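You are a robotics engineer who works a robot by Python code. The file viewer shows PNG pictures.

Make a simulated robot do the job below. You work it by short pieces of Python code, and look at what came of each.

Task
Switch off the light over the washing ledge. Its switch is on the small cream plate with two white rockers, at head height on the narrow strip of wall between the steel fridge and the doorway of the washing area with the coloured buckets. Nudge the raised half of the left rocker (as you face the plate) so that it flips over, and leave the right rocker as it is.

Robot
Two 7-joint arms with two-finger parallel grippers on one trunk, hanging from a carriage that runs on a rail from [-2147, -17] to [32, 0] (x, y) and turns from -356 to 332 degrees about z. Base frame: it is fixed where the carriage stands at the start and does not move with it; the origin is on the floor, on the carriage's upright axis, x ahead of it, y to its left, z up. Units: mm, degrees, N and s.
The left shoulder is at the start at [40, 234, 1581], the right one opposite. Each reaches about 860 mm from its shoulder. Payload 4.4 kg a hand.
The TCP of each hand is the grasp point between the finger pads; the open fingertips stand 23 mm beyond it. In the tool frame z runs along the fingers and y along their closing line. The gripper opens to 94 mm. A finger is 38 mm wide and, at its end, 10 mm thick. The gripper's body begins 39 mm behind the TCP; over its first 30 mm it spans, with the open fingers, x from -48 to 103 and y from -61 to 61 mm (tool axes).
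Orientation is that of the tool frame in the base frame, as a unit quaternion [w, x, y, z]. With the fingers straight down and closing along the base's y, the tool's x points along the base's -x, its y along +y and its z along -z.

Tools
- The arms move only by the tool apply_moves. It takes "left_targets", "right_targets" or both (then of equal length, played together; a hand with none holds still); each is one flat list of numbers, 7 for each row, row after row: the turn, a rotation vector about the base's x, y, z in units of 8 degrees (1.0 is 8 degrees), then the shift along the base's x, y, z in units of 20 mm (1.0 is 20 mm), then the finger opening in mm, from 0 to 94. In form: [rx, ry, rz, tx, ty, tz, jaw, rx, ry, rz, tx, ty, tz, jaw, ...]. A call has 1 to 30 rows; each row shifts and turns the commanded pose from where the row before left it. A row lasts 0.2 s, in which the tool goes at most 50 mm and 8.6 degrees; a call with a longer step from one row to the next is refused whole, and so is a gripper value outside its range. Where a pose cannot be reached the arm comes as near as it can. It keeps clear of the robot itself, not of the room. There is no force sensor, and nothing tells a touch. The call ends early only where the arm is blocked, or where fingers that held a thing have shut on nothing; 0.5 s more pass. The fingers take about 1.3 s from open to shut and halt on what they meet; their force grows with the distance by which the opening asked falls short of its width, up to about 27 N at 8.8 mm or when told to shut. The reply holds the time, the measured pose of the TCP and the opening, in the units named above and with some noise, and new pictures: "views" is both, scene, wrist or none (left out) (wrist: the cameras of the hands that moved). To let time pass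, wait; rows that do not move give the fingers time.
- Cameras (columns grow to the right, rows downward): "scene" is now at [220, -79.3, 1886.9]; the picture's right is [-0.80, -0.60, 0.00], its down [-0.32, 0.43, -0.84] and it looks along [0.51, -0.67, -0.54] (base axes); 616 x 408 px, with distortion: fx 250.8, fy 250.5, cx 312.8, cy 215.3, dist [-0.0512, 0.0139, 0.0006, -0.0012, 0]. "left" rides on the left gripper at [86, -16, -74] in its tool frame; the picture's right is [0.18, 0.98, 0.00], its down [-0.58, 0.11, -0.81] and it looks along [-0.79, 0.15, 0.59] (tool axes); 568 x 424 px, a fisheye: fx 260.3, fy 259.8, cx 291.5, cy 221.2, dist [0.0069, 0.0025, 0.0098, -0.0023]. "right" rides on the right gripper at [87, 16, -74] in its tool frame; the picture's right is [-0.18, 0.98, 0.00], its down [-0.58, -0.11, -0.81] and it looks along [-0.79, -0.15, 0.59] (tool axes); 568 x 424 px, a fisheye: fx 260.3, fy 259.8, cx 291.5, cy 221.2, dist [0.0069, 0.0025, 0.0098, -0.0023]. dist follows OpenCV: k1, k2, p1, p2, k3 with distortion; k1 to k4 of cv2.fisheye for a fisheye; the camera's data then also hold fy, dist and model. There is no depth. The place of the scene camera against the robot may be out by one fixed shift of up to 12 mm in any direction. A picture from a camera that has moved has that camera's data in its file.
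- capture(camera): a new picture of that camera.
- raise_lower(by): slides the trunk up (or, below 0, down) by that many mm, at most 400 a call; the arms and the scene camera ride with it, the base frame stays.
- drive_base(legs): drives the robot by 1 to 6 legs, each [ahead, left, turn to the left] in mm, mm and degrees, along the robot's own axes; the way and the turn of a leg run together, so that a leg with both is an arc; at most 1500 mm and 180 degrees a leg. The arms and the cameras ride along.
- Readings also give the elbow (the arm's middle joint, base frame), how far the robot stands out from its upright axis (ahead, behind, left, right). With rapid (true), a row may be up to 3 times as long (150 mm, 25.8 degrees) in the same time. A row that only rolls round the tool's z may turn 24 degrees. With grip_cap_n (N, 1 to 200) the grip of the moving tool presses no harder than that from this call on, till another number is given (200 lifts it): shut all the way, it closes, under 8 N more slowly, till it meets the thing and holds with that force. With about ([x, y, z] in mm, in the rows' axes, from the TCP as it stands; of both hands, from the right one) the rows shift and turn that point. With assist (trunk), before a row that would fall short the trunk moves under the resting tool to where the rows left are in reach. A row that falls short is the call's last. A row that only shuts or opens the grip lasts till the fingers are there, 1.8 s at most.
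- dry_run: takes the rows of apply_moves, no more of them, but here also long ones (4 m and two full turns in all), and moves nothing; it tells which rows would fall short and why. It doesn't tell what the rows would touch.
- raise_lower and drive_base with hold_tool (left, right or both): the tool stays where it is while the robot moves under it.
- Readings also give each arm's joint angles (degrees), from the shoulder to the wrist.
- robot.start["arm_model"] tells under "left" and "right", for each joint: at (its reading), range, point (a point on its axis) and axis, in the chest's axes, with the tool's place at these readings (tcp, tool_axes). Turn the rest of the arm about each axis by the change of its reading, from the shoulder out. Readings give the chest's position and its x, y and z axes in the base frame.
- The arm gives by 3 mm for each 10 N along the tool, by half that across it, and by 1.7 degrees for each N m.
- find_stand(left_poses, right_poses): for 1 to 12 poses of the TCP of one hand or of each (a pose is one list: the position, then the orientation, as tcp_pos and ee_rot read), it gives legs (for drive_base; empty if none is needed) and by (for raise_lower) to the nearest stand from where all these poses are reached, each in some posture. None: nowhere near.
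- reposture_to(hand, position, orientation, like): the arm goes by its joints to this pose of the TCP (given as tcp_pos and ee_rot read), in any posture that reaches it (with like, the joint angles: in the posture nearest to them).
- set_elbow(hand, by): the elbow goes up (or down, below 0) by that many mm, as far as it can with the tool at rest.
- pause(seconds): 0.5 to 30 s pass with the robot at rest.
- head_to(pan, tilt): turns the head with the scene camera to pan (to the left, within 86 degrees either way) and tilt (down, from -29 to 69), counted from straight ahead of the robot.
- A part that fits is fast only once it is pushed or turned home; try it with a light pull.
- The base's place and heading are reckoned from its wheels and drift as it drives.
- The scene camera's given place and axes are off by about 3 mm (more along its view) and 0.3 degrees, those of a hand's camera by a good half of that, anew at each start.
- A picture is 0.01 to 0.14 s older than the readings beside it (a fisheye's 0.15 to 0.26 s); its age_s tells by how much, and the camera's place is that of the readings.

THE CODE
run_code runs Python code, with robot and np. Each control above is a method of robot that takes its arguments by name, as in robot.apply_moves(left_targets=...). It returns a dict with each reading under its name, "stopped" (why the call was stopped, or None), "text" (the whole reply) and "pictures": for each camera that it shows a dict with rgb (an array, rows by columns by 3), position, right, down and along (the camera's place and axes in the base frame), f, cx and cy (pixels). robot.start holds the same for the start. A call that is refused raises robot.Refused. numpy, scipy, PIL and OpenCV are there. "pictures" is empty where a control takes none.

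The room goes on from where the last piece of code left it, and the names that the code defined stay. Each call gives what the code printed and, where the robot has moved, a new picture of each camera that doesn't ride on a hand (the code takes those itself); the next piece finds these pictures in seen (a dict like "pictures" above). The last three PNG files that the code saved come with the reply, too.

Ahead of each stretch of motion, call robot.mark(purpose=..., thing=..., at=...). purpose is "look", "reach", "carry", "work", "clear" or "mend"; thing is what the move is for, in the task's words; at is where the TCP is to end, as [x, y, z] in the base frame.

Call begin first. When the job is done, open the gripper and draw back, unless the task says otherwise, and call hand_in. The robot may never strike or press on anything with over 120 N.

Request:
begin()

```text
The code runs in /workdir/runs/start0.
clock: 0.0
left_tcp_pos: [524.6, 358.8, 1754.1]
left_ee_rot: [0.0, 0.0, 1.0, 0.001]
left_opening: 94.0
left_joint angles: [131.8, 44.8, -102.6, 72.3, -66.5, 115.2, -150.5]
left_elbow: [260.0, 476.9, 1764.3]
right_tcp_pos: [239.6, -296.1, 1747.6]
right_ee_rot: [0.0, 0.0, 1.0, 0.0]
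right_opening: 94.1
right_joint angles: [18.9, 136.8, 22.9, 123.4, -28.1, 94.5, -142.0]
right_elbow: [-21.5, -478.1, 1853.4]
trunk travel left (down, up): [-718.0, 52.0]
robot x, y, heading: [-3.8, 0.1, 0.1]
stands out: [579.0, 102.0, 550.0, 565.0]
chest position: [0.4, -0.9, 1579.7]
chest axes: [[1.0, 0.0, 0.0], [0.0, 1.0, 0.0], [0.0, 0.0, 1.0]]
head pan, tilt: [-52.9, 32.5]
at 0 s; pictures: scene
```

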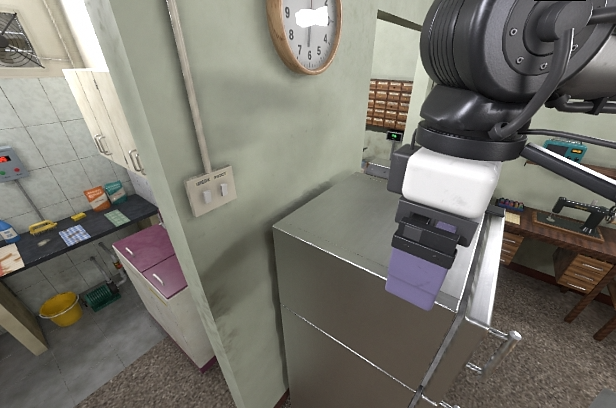

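```python
from PIL import Image
import cv2, json
s=robot.start
for k,v in s.items():
    if k not in('pictures','text'): print(k,v)
for k,p in s['pictures'].items():
    print(k,{a:b for a,b in p.items() if a!='rgb'})
def save(p,name,box=None,sc=1):
    im=Image.fromarray(np.asarray(p['rgb']).astype(np.uint8))
    if box: im=im.crop(box)
    im=im.resize((int(im.width*sc),int(im.height*sc)),Image.BICUBIC)
    im.save(name)
P0=s['pictures']['scene']
save(P0,'a.png',(170,145,260,235),10)
l=robot.capture(camera='left'); r=robot.capture(camera='right')
print(l['text'])
L0=l['pictures']['left'];R0=r['pictures']['right']
save(L0,'l.png',None,2);save(R0,'r.png',None,2)
```

```text
stopped None
clock 0.0
left_tcp_pos [524.6, 358.8, 1754.1]
left_ee_rot [0.0, 0.0, 1.0, 0.001]
left_opening 94.0
left_joint angles [131.8, 44.8, -102.6, 72.3, -66.5, 115.2, -150.5]
left_elbow [260.0, 476.9, 1764.3]
right_tcp_pos [239.6, -296.1, 1747.6]
right_ee_rot [0.0, 0.0, 1.0, 0.0]
right_opening 94.1
right_joint angles [18.9, 136.8, 22.9, 123.4, -28.1, 94.5, -142.0]
right_elbow [-21.5, -478.1, 1853.4]
trunk travel left (down, up) [-718.0, 52.0]
robot x, y, heading [-3.8, 0.1, 0.1]
stands out [579.0, 102.0, 550.0, 565.0]
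chest position [0.4, -0.9, 1579.7]
chest axes [[1.0, 0.0, 0.0], [0.0, 1.0, 0.0], [0.0, 0.0, 1.0]]
head pan, tilt [-52.9, 32.5]
arm_model {'left': {'at': [131.78, 44.79, -102.59, 72.29, -66.53, 115.16, -150.51], 'range': [[-66.0, 170.0], [-23.0, 147.0], [-147.0, 147.0], [2.0, 144.0], [-164.0, 164.0], [-115.0, 115.0], [-172.0, 172.0]], 'point': [[40.0, 161.4, 0.0], [40.0, 234.3, 0.0], [99.5, 313.5, 53.1], [258.8, 476.5, 186.3], [350.3, 457.7, 241.9], [524.7, 359.1, 336.1], [524.7, 359.1, 281.1]], 'axis': [[0.0, -1.0, 0.0], [-0.6662, 0.0, 0.7457], [-0.5292, -0.7045, -0.4728], [0.5357, 0.1547, -0.8301], [-0.7878, 0.4455, -0.4253], [0.4922, 0.8705, 0.0001], [-0.0002, 0.0, 1.0]], 'slides': [False, False, False, False, False, False, False], 'tcp': [524.7, 359.1, 174.1], 'tool_axes': [[-1.0, -0.0001, -0.0002], [-0.0001, 1.0, 0.0], [0.0002, 0.0, -1.0]]}, 'right': {'at': [18.89, 136.84, 22.91, 123.45, -28.14, 94.48, -141.99], 'range': [[-66.0, 170.0], [-23.0, 147.0], [-147.0, 147.0], [2.0, 144.0], [-164.0, 164.0], [-115.0, 115.0], [-172.0, 172.0]], 'point': [[40.0, -161.4, 0.0], [40.0, -234.4, 0.0], [13.5, -311.2, 77.6], [-23.9, -481.7, 275.7], [65.3, -430.7, 311.4], [239.1, -294.7, 328.8], [239.2, -294.7, 273.8]], 'axis': [[0.0, -1.0, 0.0], [-0.9461, 0.0, -0.3237], [-0.2361, -0.6841, 0.6901], [-0.5724, 0.6718, 0.4701], [0.7854, 0.614, 0.0787], [-0.6159, 0.7878, -0.0001], [0.0005, 0.0003, -1.0]], 'slides': [False, False, False, False, False, False, False], 'tcp': [239.2, -294.7, 166.8], 'tool_axes': [[-1.0, -0.0001, -0.0005], [-0.0001, 1.0, 0.0003], [0.0005, 0.0003, -1.0]]}}
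scene {'position': array([ 220. ,  -79.3, 1886.9]), 'right': array([-0.7977, -0.6031,  0.    ]), 'down': array([-0.3241,  0.4287, -0.8433]), 'along': array([ 0.5086, -0.6727, -0.5374]), 'f': 250.8, 'cx': 312.8, 'cy': 215.3, 'fy': 250.5, 'dist': array([-0.0512,  0.0139,  0.0006, -0.0012,  0.    ]), 'model': 'radial', 'age_s': 0.048}
right {'position': array([ 152.6, -278.6, 1822.7]), 'right': array([ 1.849e-01,  9.827e-01, -5.000e-04]), 'down': array([ 0.5815, -0.1091,  0.8062]), 'along': array([ 0.7922, -0.1493, -0.5916]), 'f': 260.3, 'cx': 291.5, 'cy': 221.2, 'fy': 259.8, 'dist': array([ 0.0069,  0.0025,  0.0098, -0.0023]), 'model': 'fisheye', 'age_s': 0.198}
left {'position': array([ 437.9,  341.8, 1827.8]), 'right': array([-0.1838,  0.983 , -0.0013]), 'down': array([0.5806, 0.1096, 0.8068]), 'along': array([ 0.7931,  0.1475, -0.5909]), 'f': 260.3, 'cx': 291.5, 'cy': 221.2, 'fy': 259.8, 'dist': array([ 0.0069,  0.0025,  0.0098, -0.0023]), 'model': 'fisheye', 'age_s': 0.196}
taken
at 0 s; pictures: a.png, l.png, r.png
```

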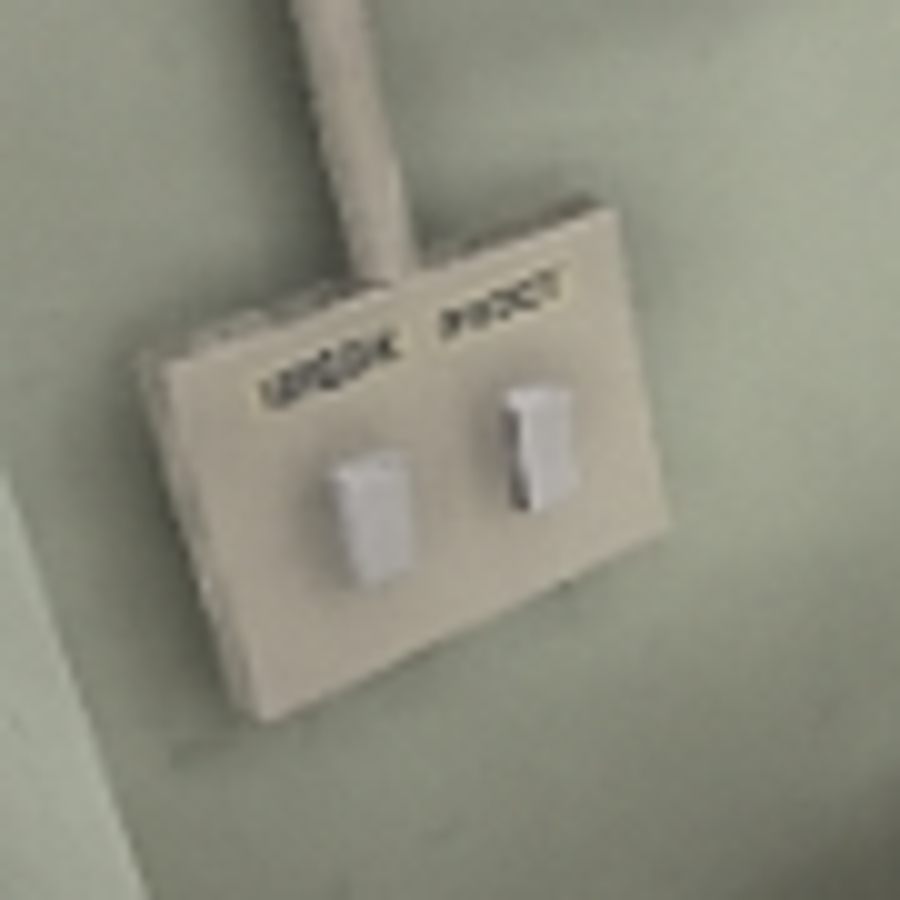

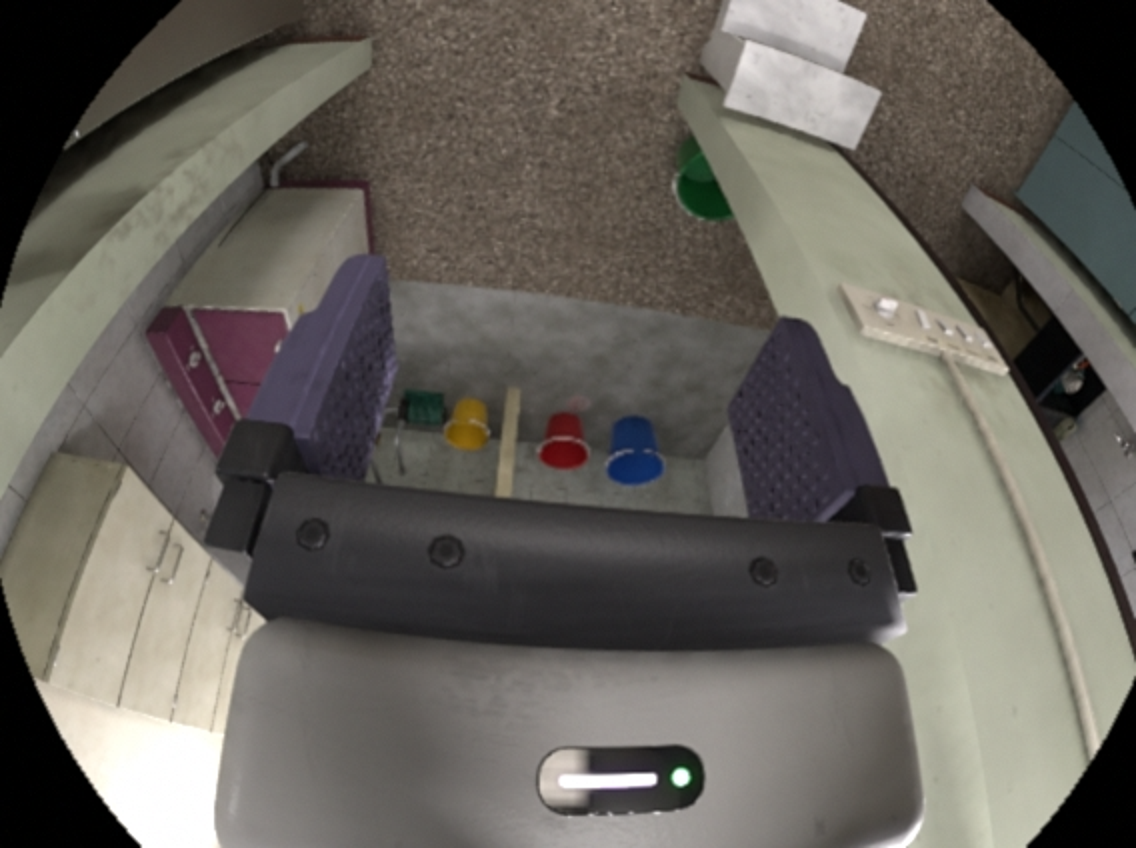

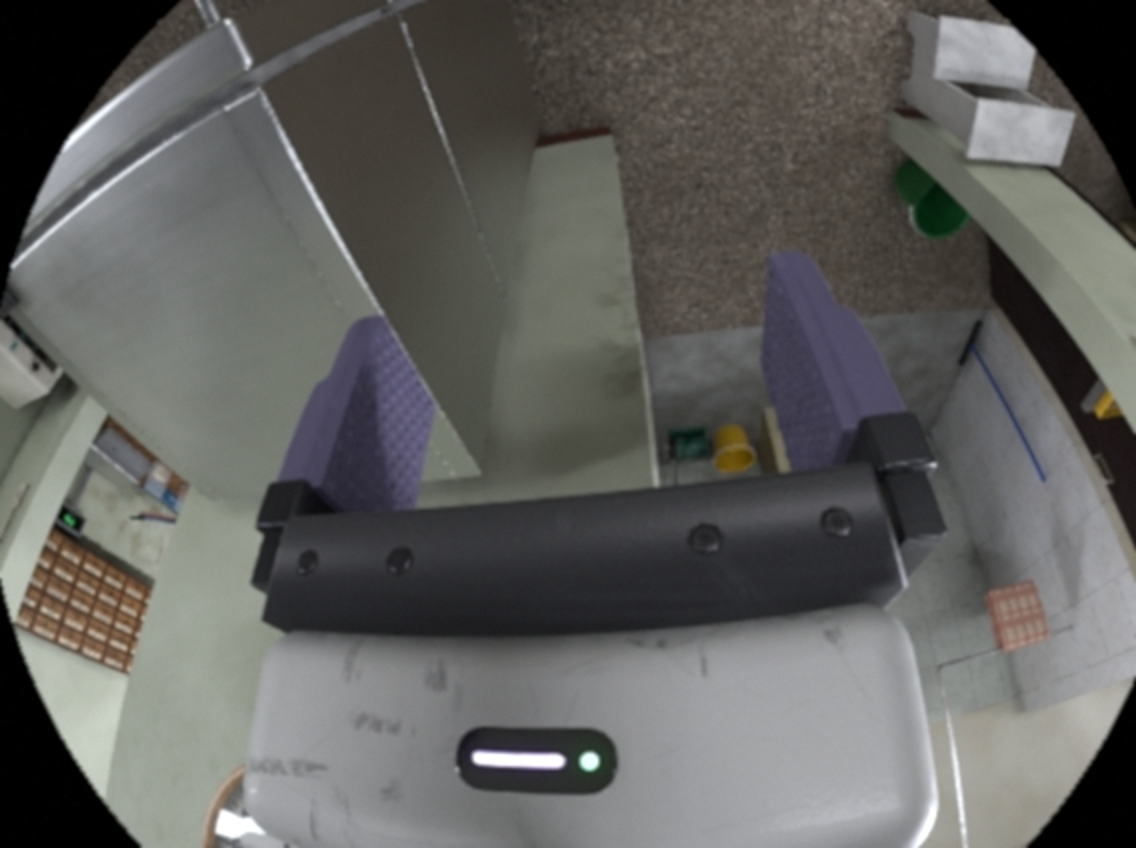

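```python
def ray(p,u,v):
    K=np.array([[p['f'],0,p['cx']],[0,p['fy'],p['cy']],[0,0,1.]])
    pt=np.array([[[u,v]]],float)
    if p['model']=='fisheye':
        x=(u-p['cx'])/p['f'];y=(v-p['cy'])/p['fy'];rd=np.hypot(x,y);k=p['dist'];t=rd
        for _ in range(30):
            f=t*(1+k[0]*t**2+k[1]*t**4+k[2]*t**6+k[3]*t**8)-rd
            t-=f/(1+3*k[0]*t**2+5*k[1]*t**4+7*k[2]*t**6+9*k[3]*t**8)
        d=np.array([np.sin(t)*x/rd,np.sin(t)*y/rd,np.cos(t)])
    else:
        n=cv2.undistortPoints(pt,K,np.array(p['dist']))[0,0]; d=np.array([n[0],n[1],1.])
    d=d[0]*np.array(p['right'])+d[1]*np.array(p['down'])+d[2]*np.array(p['along'])
    return np.array(p['position'],float),d/np.linalg.norm(d)
def proj(p,X):
    q=np.array(X,float)-p['position'];c=np.array([q@p['right'],q@p['down'],q@p['along']])
    if p['model']=='fisheye':
        r=np.hypot(c[0],c[1]);t=np.arctan2(r,c[2]);k=p['dist']
        rd=t*(1+k[0]*t**2+k[1]*t**4+k[2]*t**6+k[3]*t**8)
        return np.array([p['cx']+p['f']*rd*c[0]/r,p['cy']+p['fy']*rd*c[1]/r])
    K=np.array([[p['f'],0,p['cx']],[0,p['fy'],p['cy']],[0,0,1.]])
    return cv2.projectPoints(c[None],np.zeros(3),np.zeros(3),K,np.array(p['dist']))[0][0,0]
def hit(p,u,v,ax,val):
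    o,d=ray(p,u,v);return o+d*(val-o[ax])/d[ax]
def tri(rs):
    A=np.zeros((3,3));b=np.zeros(3)
    for o,d in rs:
        M=np.eye(3)-np.outer(d,d);A+=M;b+=M@o
    X=np.linalg.solve(A,b)
    return X,[np.linalg.norm(np.cross(X-o,d)) for o,d in rs]
np.set_printoptions(precision=1,suppress=True)
print('floor R',hit(R0,610/2,127/2,2,0),hit(R0,538/2,138/2,2,0),hit(R0,893/2,110/2,2,0))
print('floor L',hit(L0,371/2,39/2,2,0),hit(L0,684/2,76/2,2,0))
# fridge top corner
print(tri([ray(P0,273,226),ray(R0,480/2,474/2)]))
# vertical door edge
def flat(r):
    o,d=r;o=o.copy();d=d.copy();o[2]=0;d[2]=0;return o,d/np.linalg.norm(d)
for p,uv in [(P0,(170.5,192)),(P0,(185,235)),(P0,(95,0)),(R0,(657/2,480/2)),(R0,(630/2,250/2)),(L0,(100/2,245/2)),(L0,(250/2,112/2))]:
    o,d=flat(ray(p,*uv));print(o,np.degrees(np.arctan2(d[1],d[0])))
print(tri([flat(ray(P0,170.5,192)),flat(ray(R0,657/2,480/2)),flat(ray(L0,50,122.5))]))
save(P0,'a.png',None,2)
```

```text
floor R [ 787.7 -303.4    0. ] [ 781.7 -558.8   -0. ] [777.2 757.9   0. ]
floor L [ 803.8 -303.4    0. ] [796.  748.4   0. ]
(array([ 723.7, -532.5, 1427. ]), [np.float64(4.213102039193446), np.float64(4.213102039193446)])
[220.  -79.3   0. ] -20.149342652167256
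[220.  -79.3   0. ] -20.147974597357027
[220.  -79.3   0. ] -18.550366582819944
[ 152.6 -278.6    0. ] -1.0913833919239369
[ 152.6 -278.6    0. ] -1.3454683140914434
[437.9 341.8   0. ] -60.94196437996771
[437.9 341.8   0. ] -61.172452523073765
(array([ 789.4, -289.7,    0. ]), [np.float64(1.3806617945558344), np.float64(1.043135114349722), np.float64(0.5213486504318325)])
at 0 s; pictures: a.png
```

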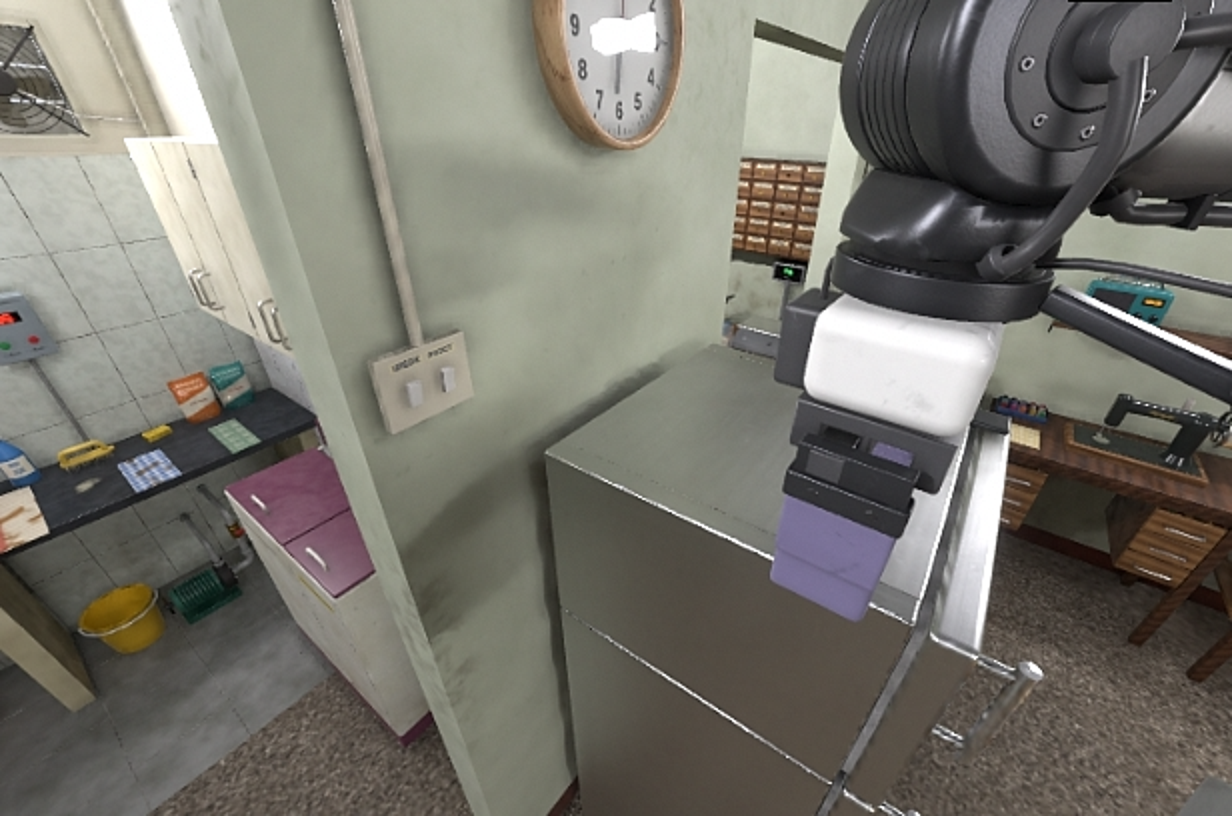

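```python
for n,(u,v) in dict(TL=(168,368),TR=(615,205),BR=(672,525),BL=(265,722),Lt=(372,465),Lb=(388,580),Rt=(542,395),Rb=(555,505),wTL=(140,350),wBL=(235,700)).items():
    print(n,hit(P0,170+u/10-.5,145+v/10-.5,0,775 if n[0]!='w' else 790))
ims=[np.asarray(robot.capture(camera='scene')['pictures']['scene']['rgb']).astype(float) for _ in range(8)]
Pm=dict(P0);Pm['rgb']=np.mean(ims,0)
save(Pm,'a.png',(185,165,240,220),16)
for uv in [(273,226),(358,172),(456,312)]: print('fridge',hit(P0,*uv,2,1427))
```

```text
TL [ 775.  -324.3 1643.3]
TR [ 775.  -452.1 1643.4]
BR [ 775.  -451.8 1546.6]
BL [ 775.  -322.9 1545.7]
Lt [ 775.  -367.7 1600.2]
Lb [ 775.  -364.3 1568.2]
Rt [ 775.  -419.3 1600.1]
Rb [ 775.  -416.4 1568.1]
wTL [ 790.  -325.7 1643.4]
wBL [ 790.  -323.6 1546.2]
fridge [ 718.4 -527.3 1427. ]
fridge [  714.5 -1086.3  1427. ]
fridge [ 174.5 -531.8 1427. ]
at 0 s; pictures: a.png
```

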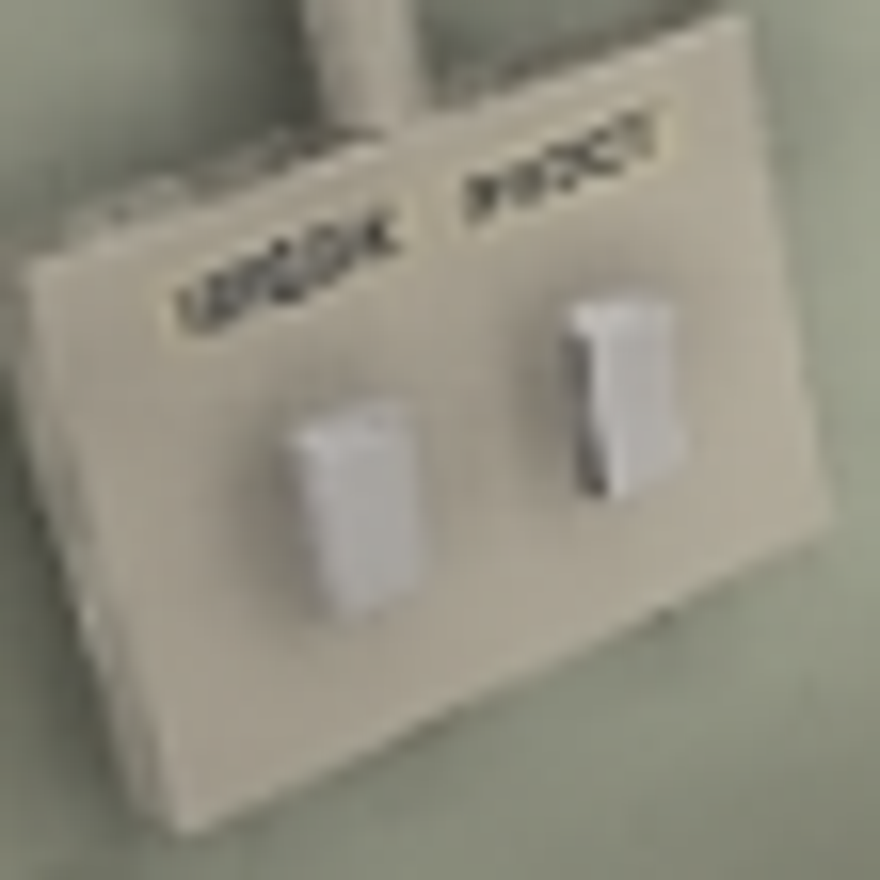

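```python
from scipy.spatial.transform import Rotation as Ro
for uv in [(771,578),(862,620),(784,495),(894,541)]: print(hit(P0,uv[0]/2-.5,uv[1]/2-.5,1,-241))
def Rq(q): return Ro.from_quat([q[1],q[2],q[3],q[0]])
def rows(p0,R0_,p1,R1,n,j0,j1,ease=True):
    t=np.linspace(0,1,n+1)
    s_=(t-0.75*np.sin(2*np.pi*t)/(2*np.pi)) if ease else t
    rv=np.degrees((R1*R0_.inv()).as_rotvec());dp=np.array(p1,float)-np.array(p0,float);out=[]
    for i in range(n):
        ds=s_[i+1]-s_[i]
        out+=list(rv*ds/8)+list(dp*ds/20)+[j0+(j1-j0)*min(1,(i+1)/(0.6*n))]
    return [float(x) for x in out]
Rt=Ro.from_matrix(np.array([[0,0,-1],[0,1,0],[1,0,0]]).T)
pre=[650,-362,1608]
rw=rows(s['right_tcp_pos'],Rq(s['right_ee_rot']),pre,Rt,19,94,0)
print(np.abs(np.array(rw).reshape(-1,7)).max(0)*[8,8,8,20,20,20,1])
print(robot.dry_run(right_targets=rw+[0,0,0,2,0,0,0]*2+[0,0,0,1.2,0,0,0])['text'])
save(Pm,'a.png',(370,220,480,320),8)
```

```text
[ 260.6 -241.  1710.8]
[ 220.6 -241.  1712.4]
[ 263.1 -241.  1758. ]
[ 220.7 -241.  1757.4]
[ 0.   8.3  0.  37.7  6.1 12.8 85.8]
right hand would fall short: row 16, 17, 18, 19 (row 16: joint 1, 5 at its end (1 is at the shoulder); short by 4.0 mm and 1.0 degrees; another posture of the arm reaches the last pose; with assist the robot looks for a place from which the rows are in reach)
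at 0 s; pictures: scene, a.png
```

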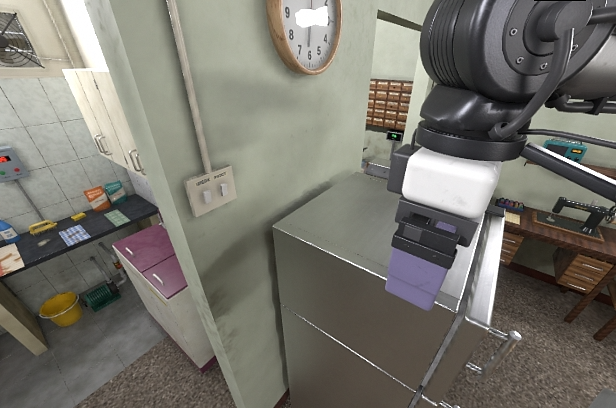

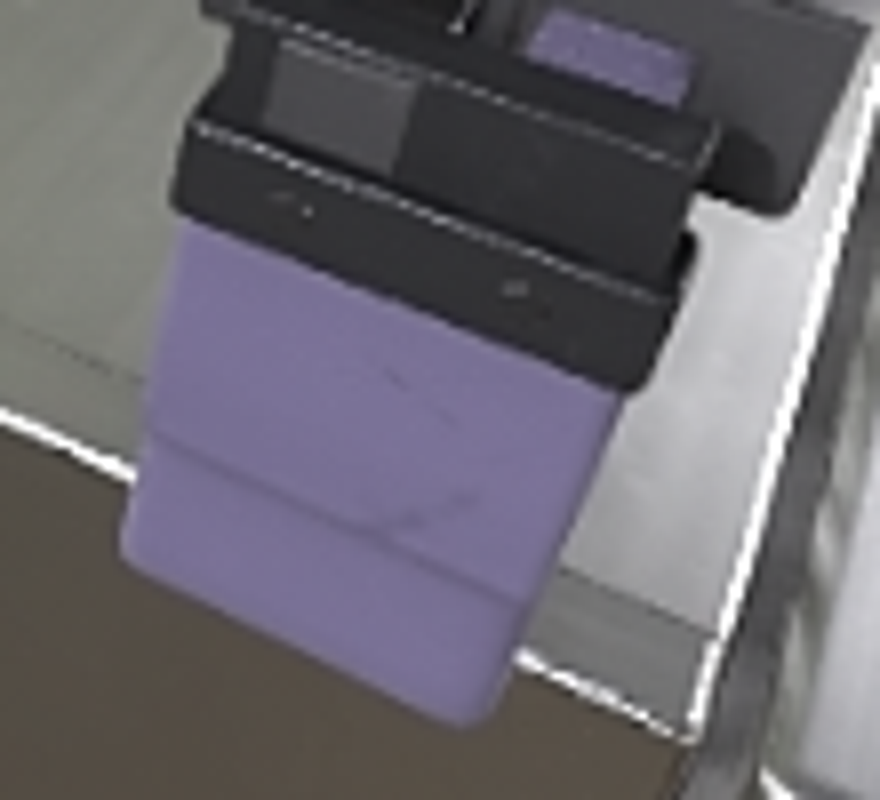

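```python
def Rtool(pitch,roll,yaw=0):
    return Ro.from_euler('z',yaw,degrees=True)*Ro.from_euler('y',pitch,degrees=True)*Rt*Ro.from_euler('z',roll,degrees=True)
for roll in (0,90,-90,180):
  for pitch in (0,15,30):
    R1=Rtool(pitch,roll)
    ang=np.degrees((R1*Rq(s['right_ee_rot']).inv()).magnitude())
    rw=rows(s['right_tcp_pos'],Rq(s['right_ee_rot']),pre,R1,24,94,0,False)
    print(roll,pitch,round(ang),R1.as_matrix()[:,0],robot.dry_run(right_targets=rw+[0,0,0,2,0,0,0]*2+[0,0,0,1.2,0,0,0])['text'])
```

```text
0 0 90 [ 0.  0. -1.] right hand would fall short: row 23, 24 (row 23: joint 1, 5 at its end (1 is at the shoulder); short by 10.0 mm and 3.0 degrees; another posture of the arm reaches the last pose; with assist the robot looks for a place from which the rows are in reach)
0 15 75 [-0.3  0.  -1. ] every row is in reach
0 30 60 [-0.5  0.  -0.9] every row is in reach
90 0 120 [ 0.  1. -0.] every row is in reach
90 15 112 [-0.  1. -0.] every row is in reach
90 30 104 [-0.  1. -0.] every row is in reach
-90 0 120 [ 0. -1. -0.] right hand would fall short: row 22, 23, 24 (row 22: joint 5, 7 at its end (1 is at the shoulder); short by 5.0 mm and 1.0 degrees; another posture of the arm reaches the last pose; with assist the robot looks for a place from which the rows are in reach)
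-90 15 112 [-0. -1. -0.] every row is in reach
-90 30 104 [-0. -1. -0.] right hand would fall short: row 14, 15, 16, 17, 18, 19, 20, 21, 22, 23, 24, 25, 26, 27 (row 14: joint 7 at its end (1 is at the shoulder); short by 13.0 mm and 3.0 degrees; another posture of the arm reaches the last pose; with assist the robot looks for a place from which the rows are in reach)
180 0 180 [0. 0. 1.] every row is in reach
180 15 180 [0.3 0.  1. ] every row is in reach
180 30 180 [0.5 0.  0.9] every row is in reach
at 0 s; pictures: scene
```

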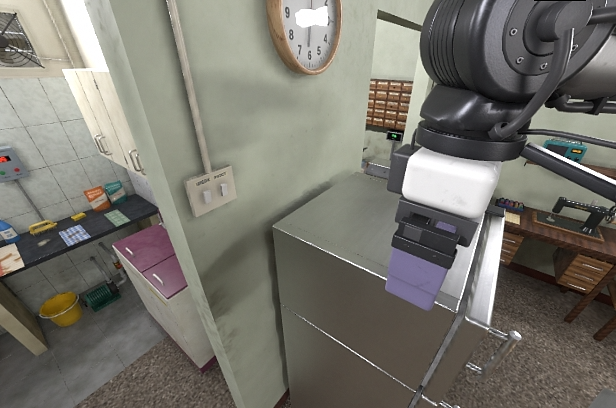

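```python
R1=Rtool(10,90);pre=[660,-362,1612]
rw=rows(s['right_tcp_pos'],Rq(s['right_ee_rot']),pre,R1,24,94,0,True)
A=np.array(rw).reshape(-1,7);print(np.linalg.norm(A[:,:3],axis=1).max()*8)
d=robot.dry_run(right_targets=rw+[0,0,0,2,0,0,0]*2+[0,0,0,1.2,0,0,0])['text'];print(d)
if 'every row' in d:
    robot.mark(purpose='reach',thing='left rocker of the cream switch plate',at=pre)
    r1=robot.apply_moves(right_targets=rw,views='none');print(r1['text'])
    H1=robot.capture(camera='right')['pictures']['right'];save(H1,'r.png',None,2)
    print({a:b for a,b in H1.items() if a!='rgb'})
```

```text
8.301294945454995
every row is in reach
clock: 5.9
left_tcp_pos: [524.6, 358.8, 1754.1]
left_ee_rot: [0.0, 0.0, 1.0, 0.001]
left_opening: 94.0
left_joint angles: [131.8, 44.8, -102.6, 72.3, -66.5, 115.1, -150.5]
left_elbow: [260.0, 476.9, 1764.3]
right_tcp_pos: [657.9, -359.9, 1612.5]
right_ee_rot: [0.456, 0.543, 0.541, 0.453]
right_opening: 0.2
right_joint angles: [-36.6, 138.5, 19.6, 104.4, 2.3, -34.2, -137.1]
right_elbow: [233.3, -474.4, 1795.0]
right joints allow a turn about the tool's z of: [360.0, -50.0]
trunk travel left (down, up): [-718.0, 52.0]
robot x, y, heading: [-3.8, 0.1, 0.1]
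stands out: [683.0, 94.0, 550.0, 557.0]
chest position: [0.4, -0.9, 1580.0]
chest axes: [[1.0, 0.0, 0.0], [0.0, 1.0, 0.0], [0.0, 0.0, 1.0]]
head pan, tilt: [-52.9, 32.5]
{'position': array([ 590.2, -274.3, 1641.6]), 'right': array([ 0.2, -0.2,  1. ]), 'down': array([-0.8, -0.6,  0. ]), 'along': array([ 0.6, -0.8, -0.2]), 'f': 260.3, 'cx': 291.5, 'cy': 221.2, 'fy': 259.8, 'dist': array([ 0.,  0.,  0., -0.]), 'model': 'fisheye', 'age_s': 0.215}
at 6 s; pictures: scene, r.png
```

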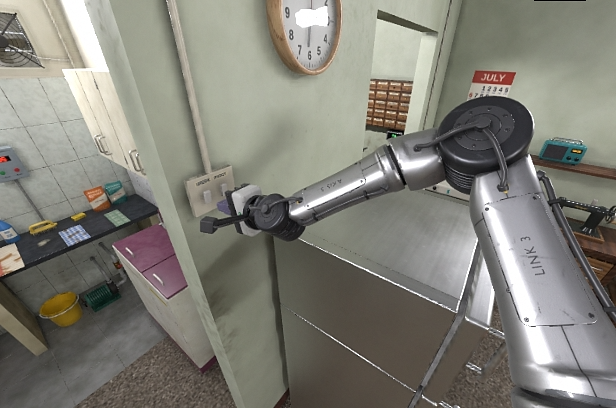

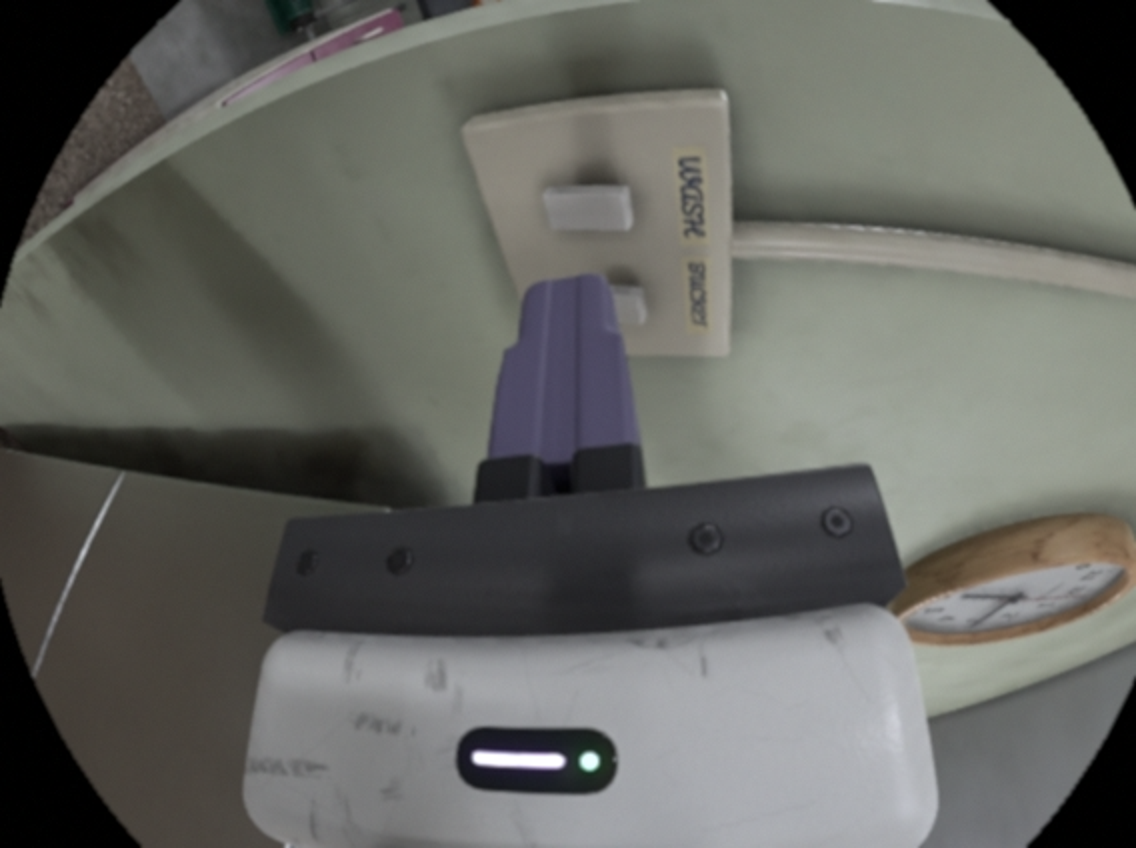

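```python
def stack(cam,n=8):
    ps=[robot.capture(camera=cam)['pictures'][cam] for _ in range(n)]
    p=dict(ps[-1]);p['rgb']=np.mean([np.asarray(q['rgb']).astype(float) for q in ps],0)
    for k in('position','right','down','along'): p[k]=np.mean([q[k] for q in ps],0)
    return p
H1=stack('right');print(H1['position'])
save(H1,'a.png',(220,35,380,195),6)
Hc=dict(H1);Hc['rgb']=np.clip((H1['rgb']-60)*2.2,0,255)
save(Hc,'b.png',(262,80,332,170),12)
```

```text
[ 590.2 -274.3 1641.6]
at 6 s; pictures: a.png, b.png
```

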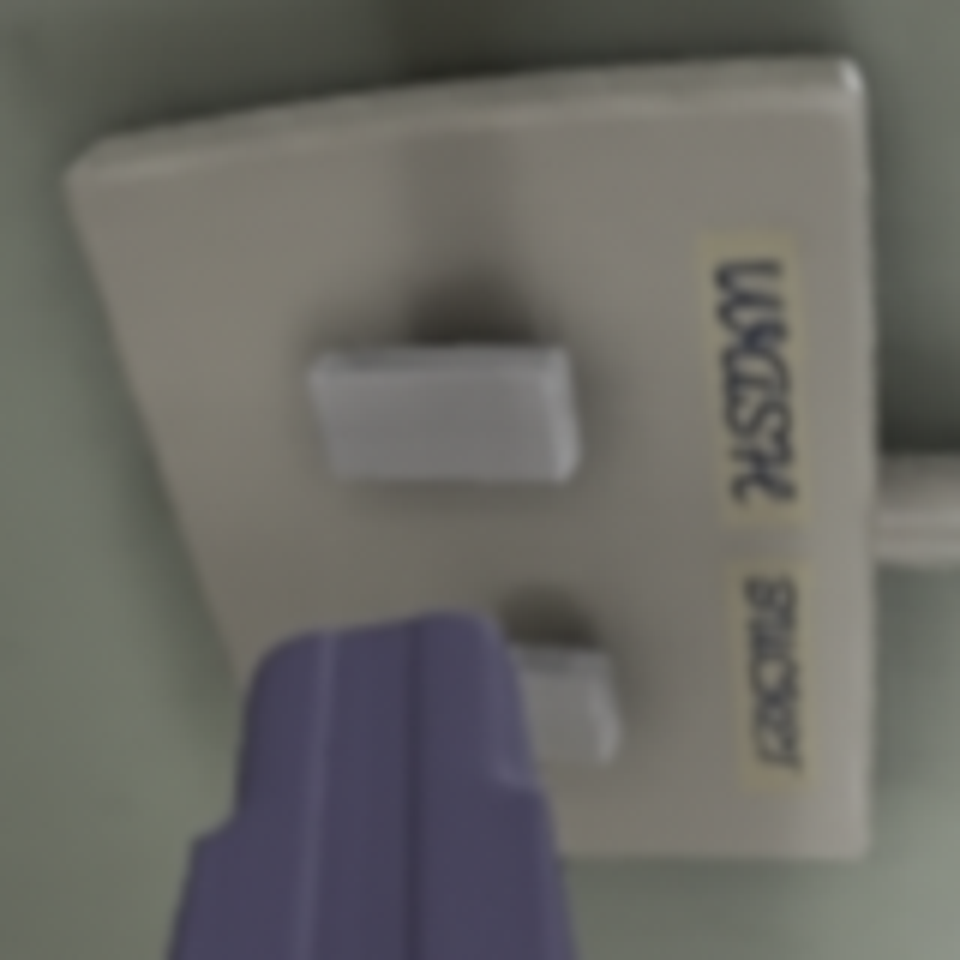

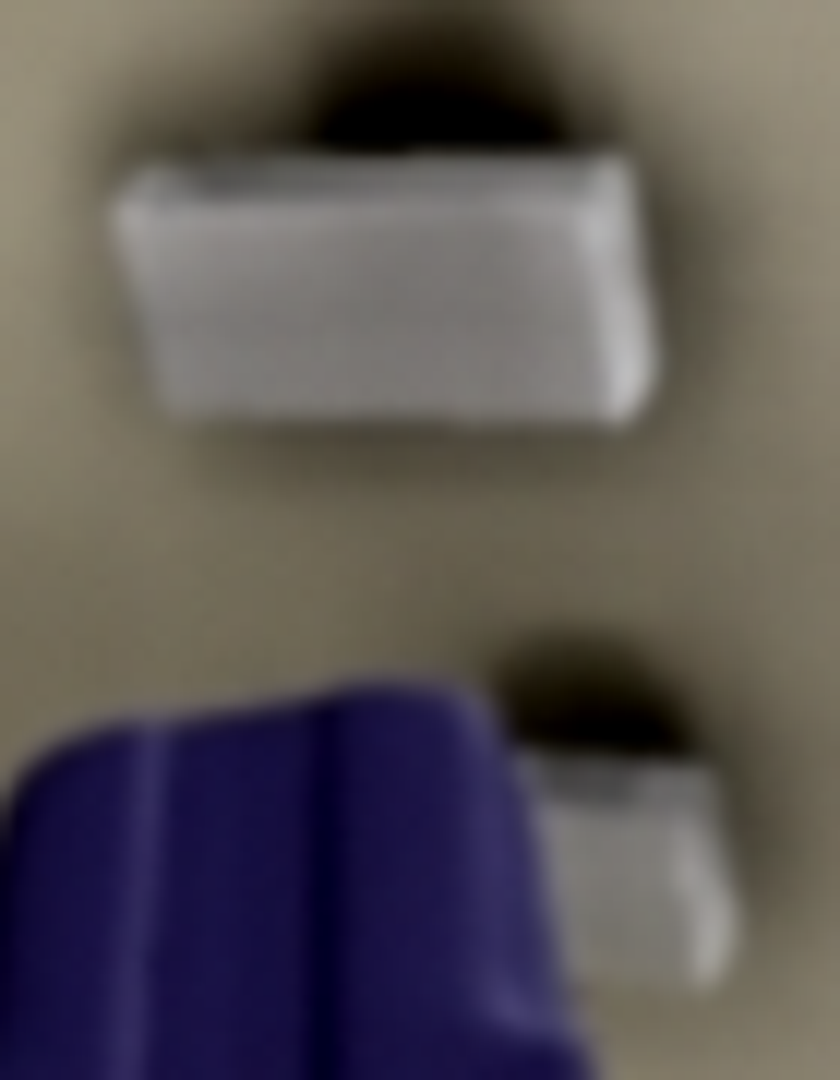

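```python
def h(u,v): return (220+u/6-.5,35+v/6-.5)
def sc_(u,v): return (170+u/10-.5,145+v/10-.5)
for n,a,b in [('TL',(858,100),(168,368)),('TR',(862,858),(615,205)),('BL',(65,185),(265,722))]:
    print(n,tri([ray(H1,*h(*a)),ray(P0,*sc_(*b))]),hit(H1,*h(*a),0,775))
def projN(p,X):
    q=X-p['position'];c=np.stack([q@p['right'],q@p['down'],q@p['along']],-1)
    if p['model']=='fisheye':
        r=np.hypot(c[...,0],c[...,1]);t=np.arctan2(r,c[...,2]);k=p['dist']
        rd=t*(1+k[0]*t**2+k[1]*t**4+k[2]*t**6+k[3]*t**8)
        return p['cx']+p['f']*rd*c[...,0]/r,p['cy']+p['fy']*rd*c[...,1]/r
    x=c[...,0]/c[...,2];y=c[...,1]/c[...,2];k1,k2,p1,p2,k3=p['dist'];r2=x*x+y*y;g=1+k1*r2+k2*r2*r2
    return p['cx']+p['f']*(x*g+2*p1*x*y+p2*(r2+2*x*x)),p['cy']+p['fy']*(y*g+p1*(r2+2*y*y)+2*p2*x*y)
def rect(p,x,name,y0=-310,y1=-470,z0=1660,z1=1535,k=7,gain=1.6,off=30):
    Y,Z=np.meshgrid(y0-np.arange(int((y0-y1)*k))/k,z0-np.arange(int((z0-z1)*k))/k)
    u,v=projN(p,np.stack([np.full_like(Y,x),Y,Z],-1))
    im=cv2.remap(np.asarray(p['rgb']).astype(np.float32),u.astype(np.float32),v.astype(np.float32),cv2.INTER_CUBIC)
    o=np.clip((im-off)*gain,0,255).astype(np.uint8).copy()
    for y in range(y0,y1,-10): cv2.putText(o,str(-y),(int((y0-y)*k),20),0,0.4,(255,255,0));cv2.line(o,(int((y0-y)*k),0),(int((y0-y)*k),10),(255,255,0))
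    for z in range(z0,z1,-10): cv2.putText(o,str(z),(12,int((z0-z)*k)+4),0,0.4,(255,255,0));cv2.line(o,(0,int((z0-z)*k)),(10,int((z0-z)*k)),(255,255,0))
    if name: Image.fromarray(o).save(name)
    return im
rect(H1,775,'a.png');rect(Pm,775,'b.png',gain=1.3)
Rm=Rq(r1['right_ee_rot']);T=np.array(r1['right_tcp_pos'])
for pt in [(19,10,23),(19,-10,23),(19,0,23)]:
    print(pt,(proj(H1,T+Rm.apply(pt))+.5-[220,35])*6)
print('edge',tri([flat(ray(H1,400/2,33/2)),flat(ray(L0,50,122.5))]),tri([flat(ray(H1,200/2,135/2)),flat(ray(L0,50,122.5))]))
```

```text
TL (array([ 768.6, -326.6, 1646.6]), [np.float64(4.766027879697282), np.float64(4.766027879697034)]) [ 775.  -333.5 1648. ]
TR (array([ 763. , -445.6, 1647.5]), [np.float64(1.5426063219266193), np.float64(1.5426063219264063)]) [ 775.  -459.6 1647.2]
BL (array([ 807.2, -340.2, 1529.8]), [np.float64(4.969910146381612), np.float64(4.969910146381558)]) [ 775.  -333.1 1549.7]
(19, 10, 23) [505.1 609.6]
(19, -10, 23) [240.6 651.6]
(19, 0, 23) [371.  629.7]
edge (array([ 788.7, -289.5,    0. ]), [np.float64(9.592326932761353e-14), np.float64(1.1368683772161603e-13)]) (array([ 792.3, -296. ,    0. ]), [np.float64(7.815970093361102e-14), np.float64(0.0)])
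at 6 s; pictures: a.png, b.png
```

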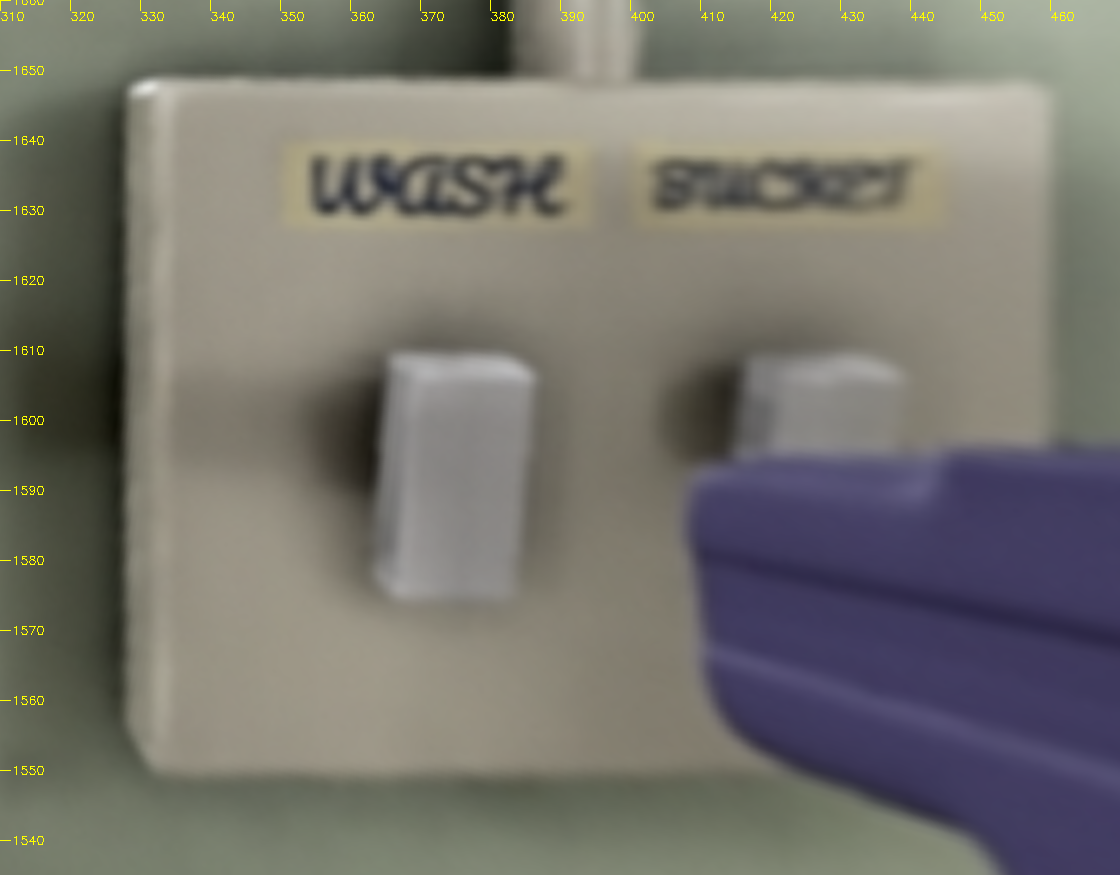

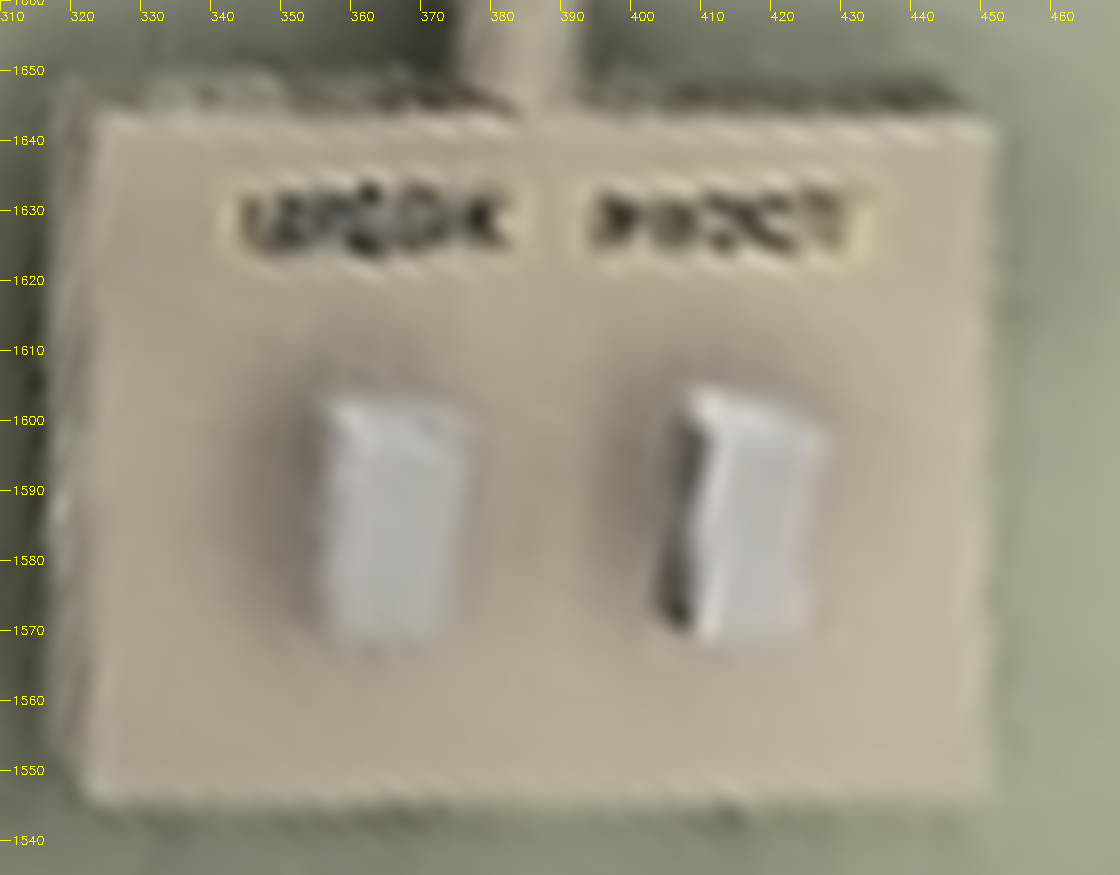

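```python
cur=np.array(r1['right_tcp_pos']);tg=np.array([703,-370,1602.5])
robot.mark(purpose='reach',thing='raised upper half of the left rocker',at=tg.tolist())
r2=robot.apply_moves(right_targets=rows(cur,R1,tg,R1,5,0,0),views='none');print(r2['text'])
H2=stack('right');save(H2,'r.png',None,2);rect(H2,775,'a.png');print(H2['position'])
```

```text
clock: 7.4
left_tcp_pos: [524.6, 358.8, 1754.1]
left_ee_rot: [0.0, 0.0, 1.0, 0.001]
left_opening: 94.0
left_joint angles: [131.8, 44.8, -102.6, 72.3, -66.5, 115.1, -150.5]
left_elbow: [260.0, 476.9, 1764.3]
right_tcp_pos: [703.5, -371.8, 1601.5]
right_ee_rot: [0.455, 0.541, 0.542, 0.454]
right_opening: 0.2
right_joint angles: [-43.9, 140.6, 22.7, 93.8, -0.5, -29.4, -134.2]
right_elbow: [265.2, -462.6, 1774.6]
right joints allow a turn about the tool's z of: [350.0, -50.0]
trunk travel left (down, up): [-718.0, 52.0]
robot x, y, heading: [-3.8, 0.1, 0.1]
stands out: [729.0, 94.0, 550.0, 544.0]
chest position: [0.4, -0.9, 1580.0]
chest axes: [[1.0, 0.0, 0.0], [0.0, 1.0, 0.0], [0.0, 0.0, 1.0]]
head pan, tilt: [-52.9, 32.5]
[ 634.7 -285.  1630.9]
at 7 s; pictures: scene, r.png, a.png
```

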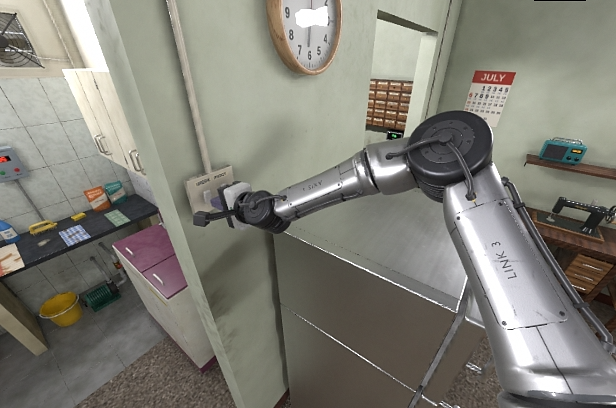

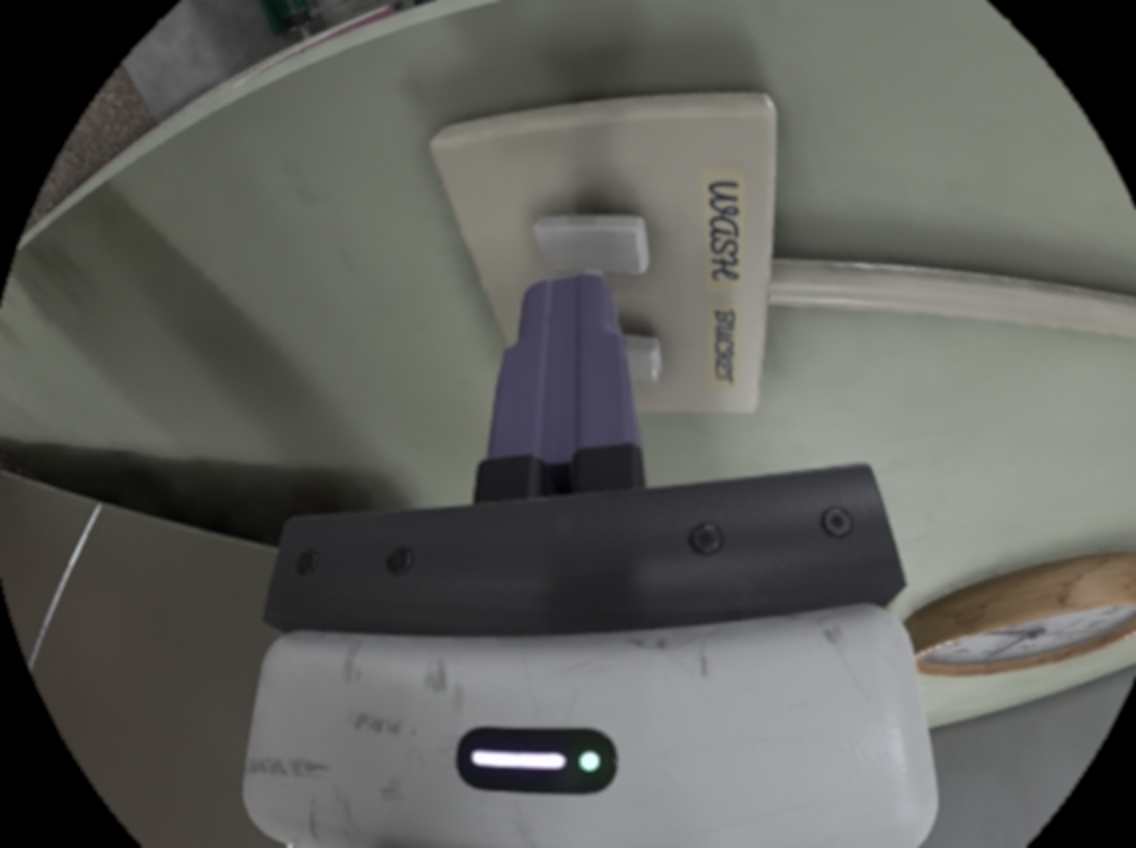

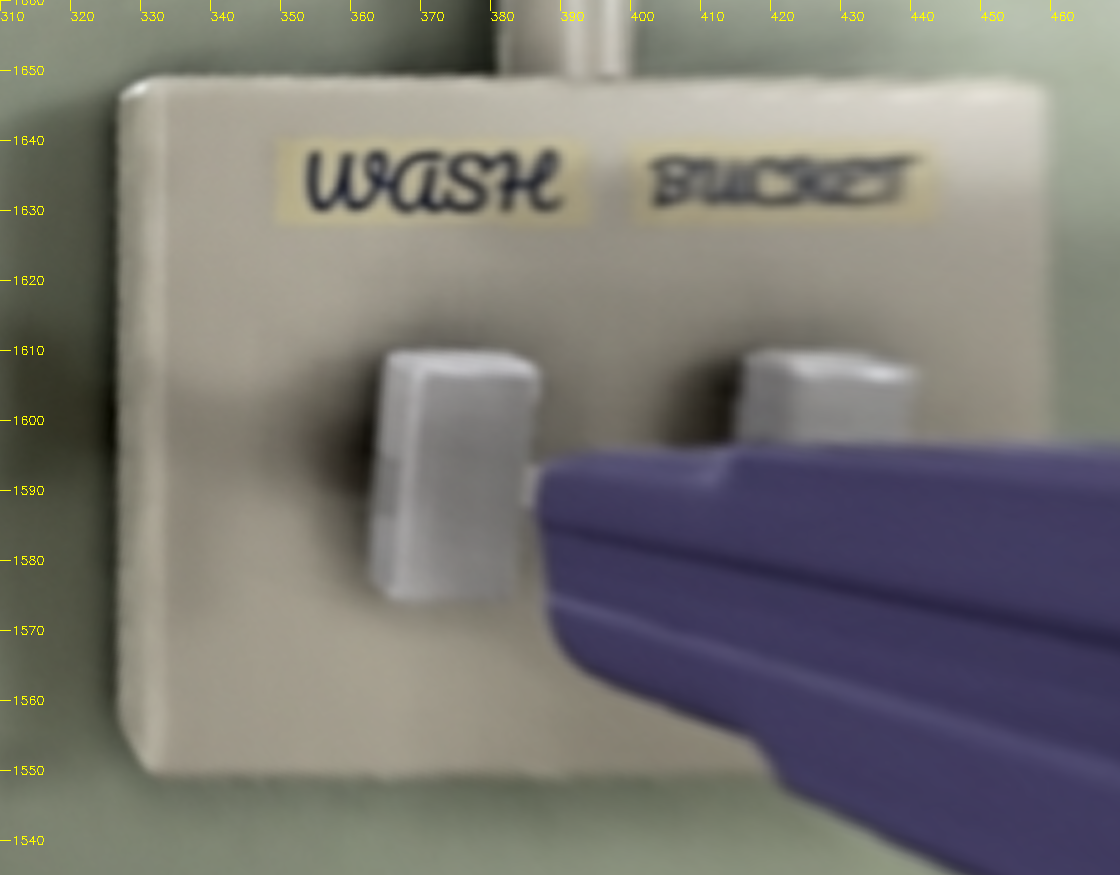

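```python
S_before=stack('scene',4);L_before=stack('left',4)
robot.mark(purpose='work',thing='raised upper half of the left rocker',at=[747.5,-371,1602.5])
rw=[]
for dx,dy,dz in [(6,.2,.3),(11,.4,.4),(10,.2,.3),(7,0,0),(4,0,0),(3,0,0),(2,0,0),(1,0,0)]: rw+=[0,0,0,dx/20,dy/20,dz/20,0]
r3=robot.apply_moves(right_targets=rw,views='none');print(r3['stopped'],r3['right_tcp_pos'],r3['right_ee_rot'])
H3=stack('right');save(H3,'r.png',None,2);rect(H3,775,'a.png');print(H3['position'])
```

```text
None [740.4, -370.5, 1603.5] [0.453, 0.541, 0.543, 0.455]
[ 668.5 -284.9 1634. ]
at 9 s; pictures: scene, r.png, a.png
```

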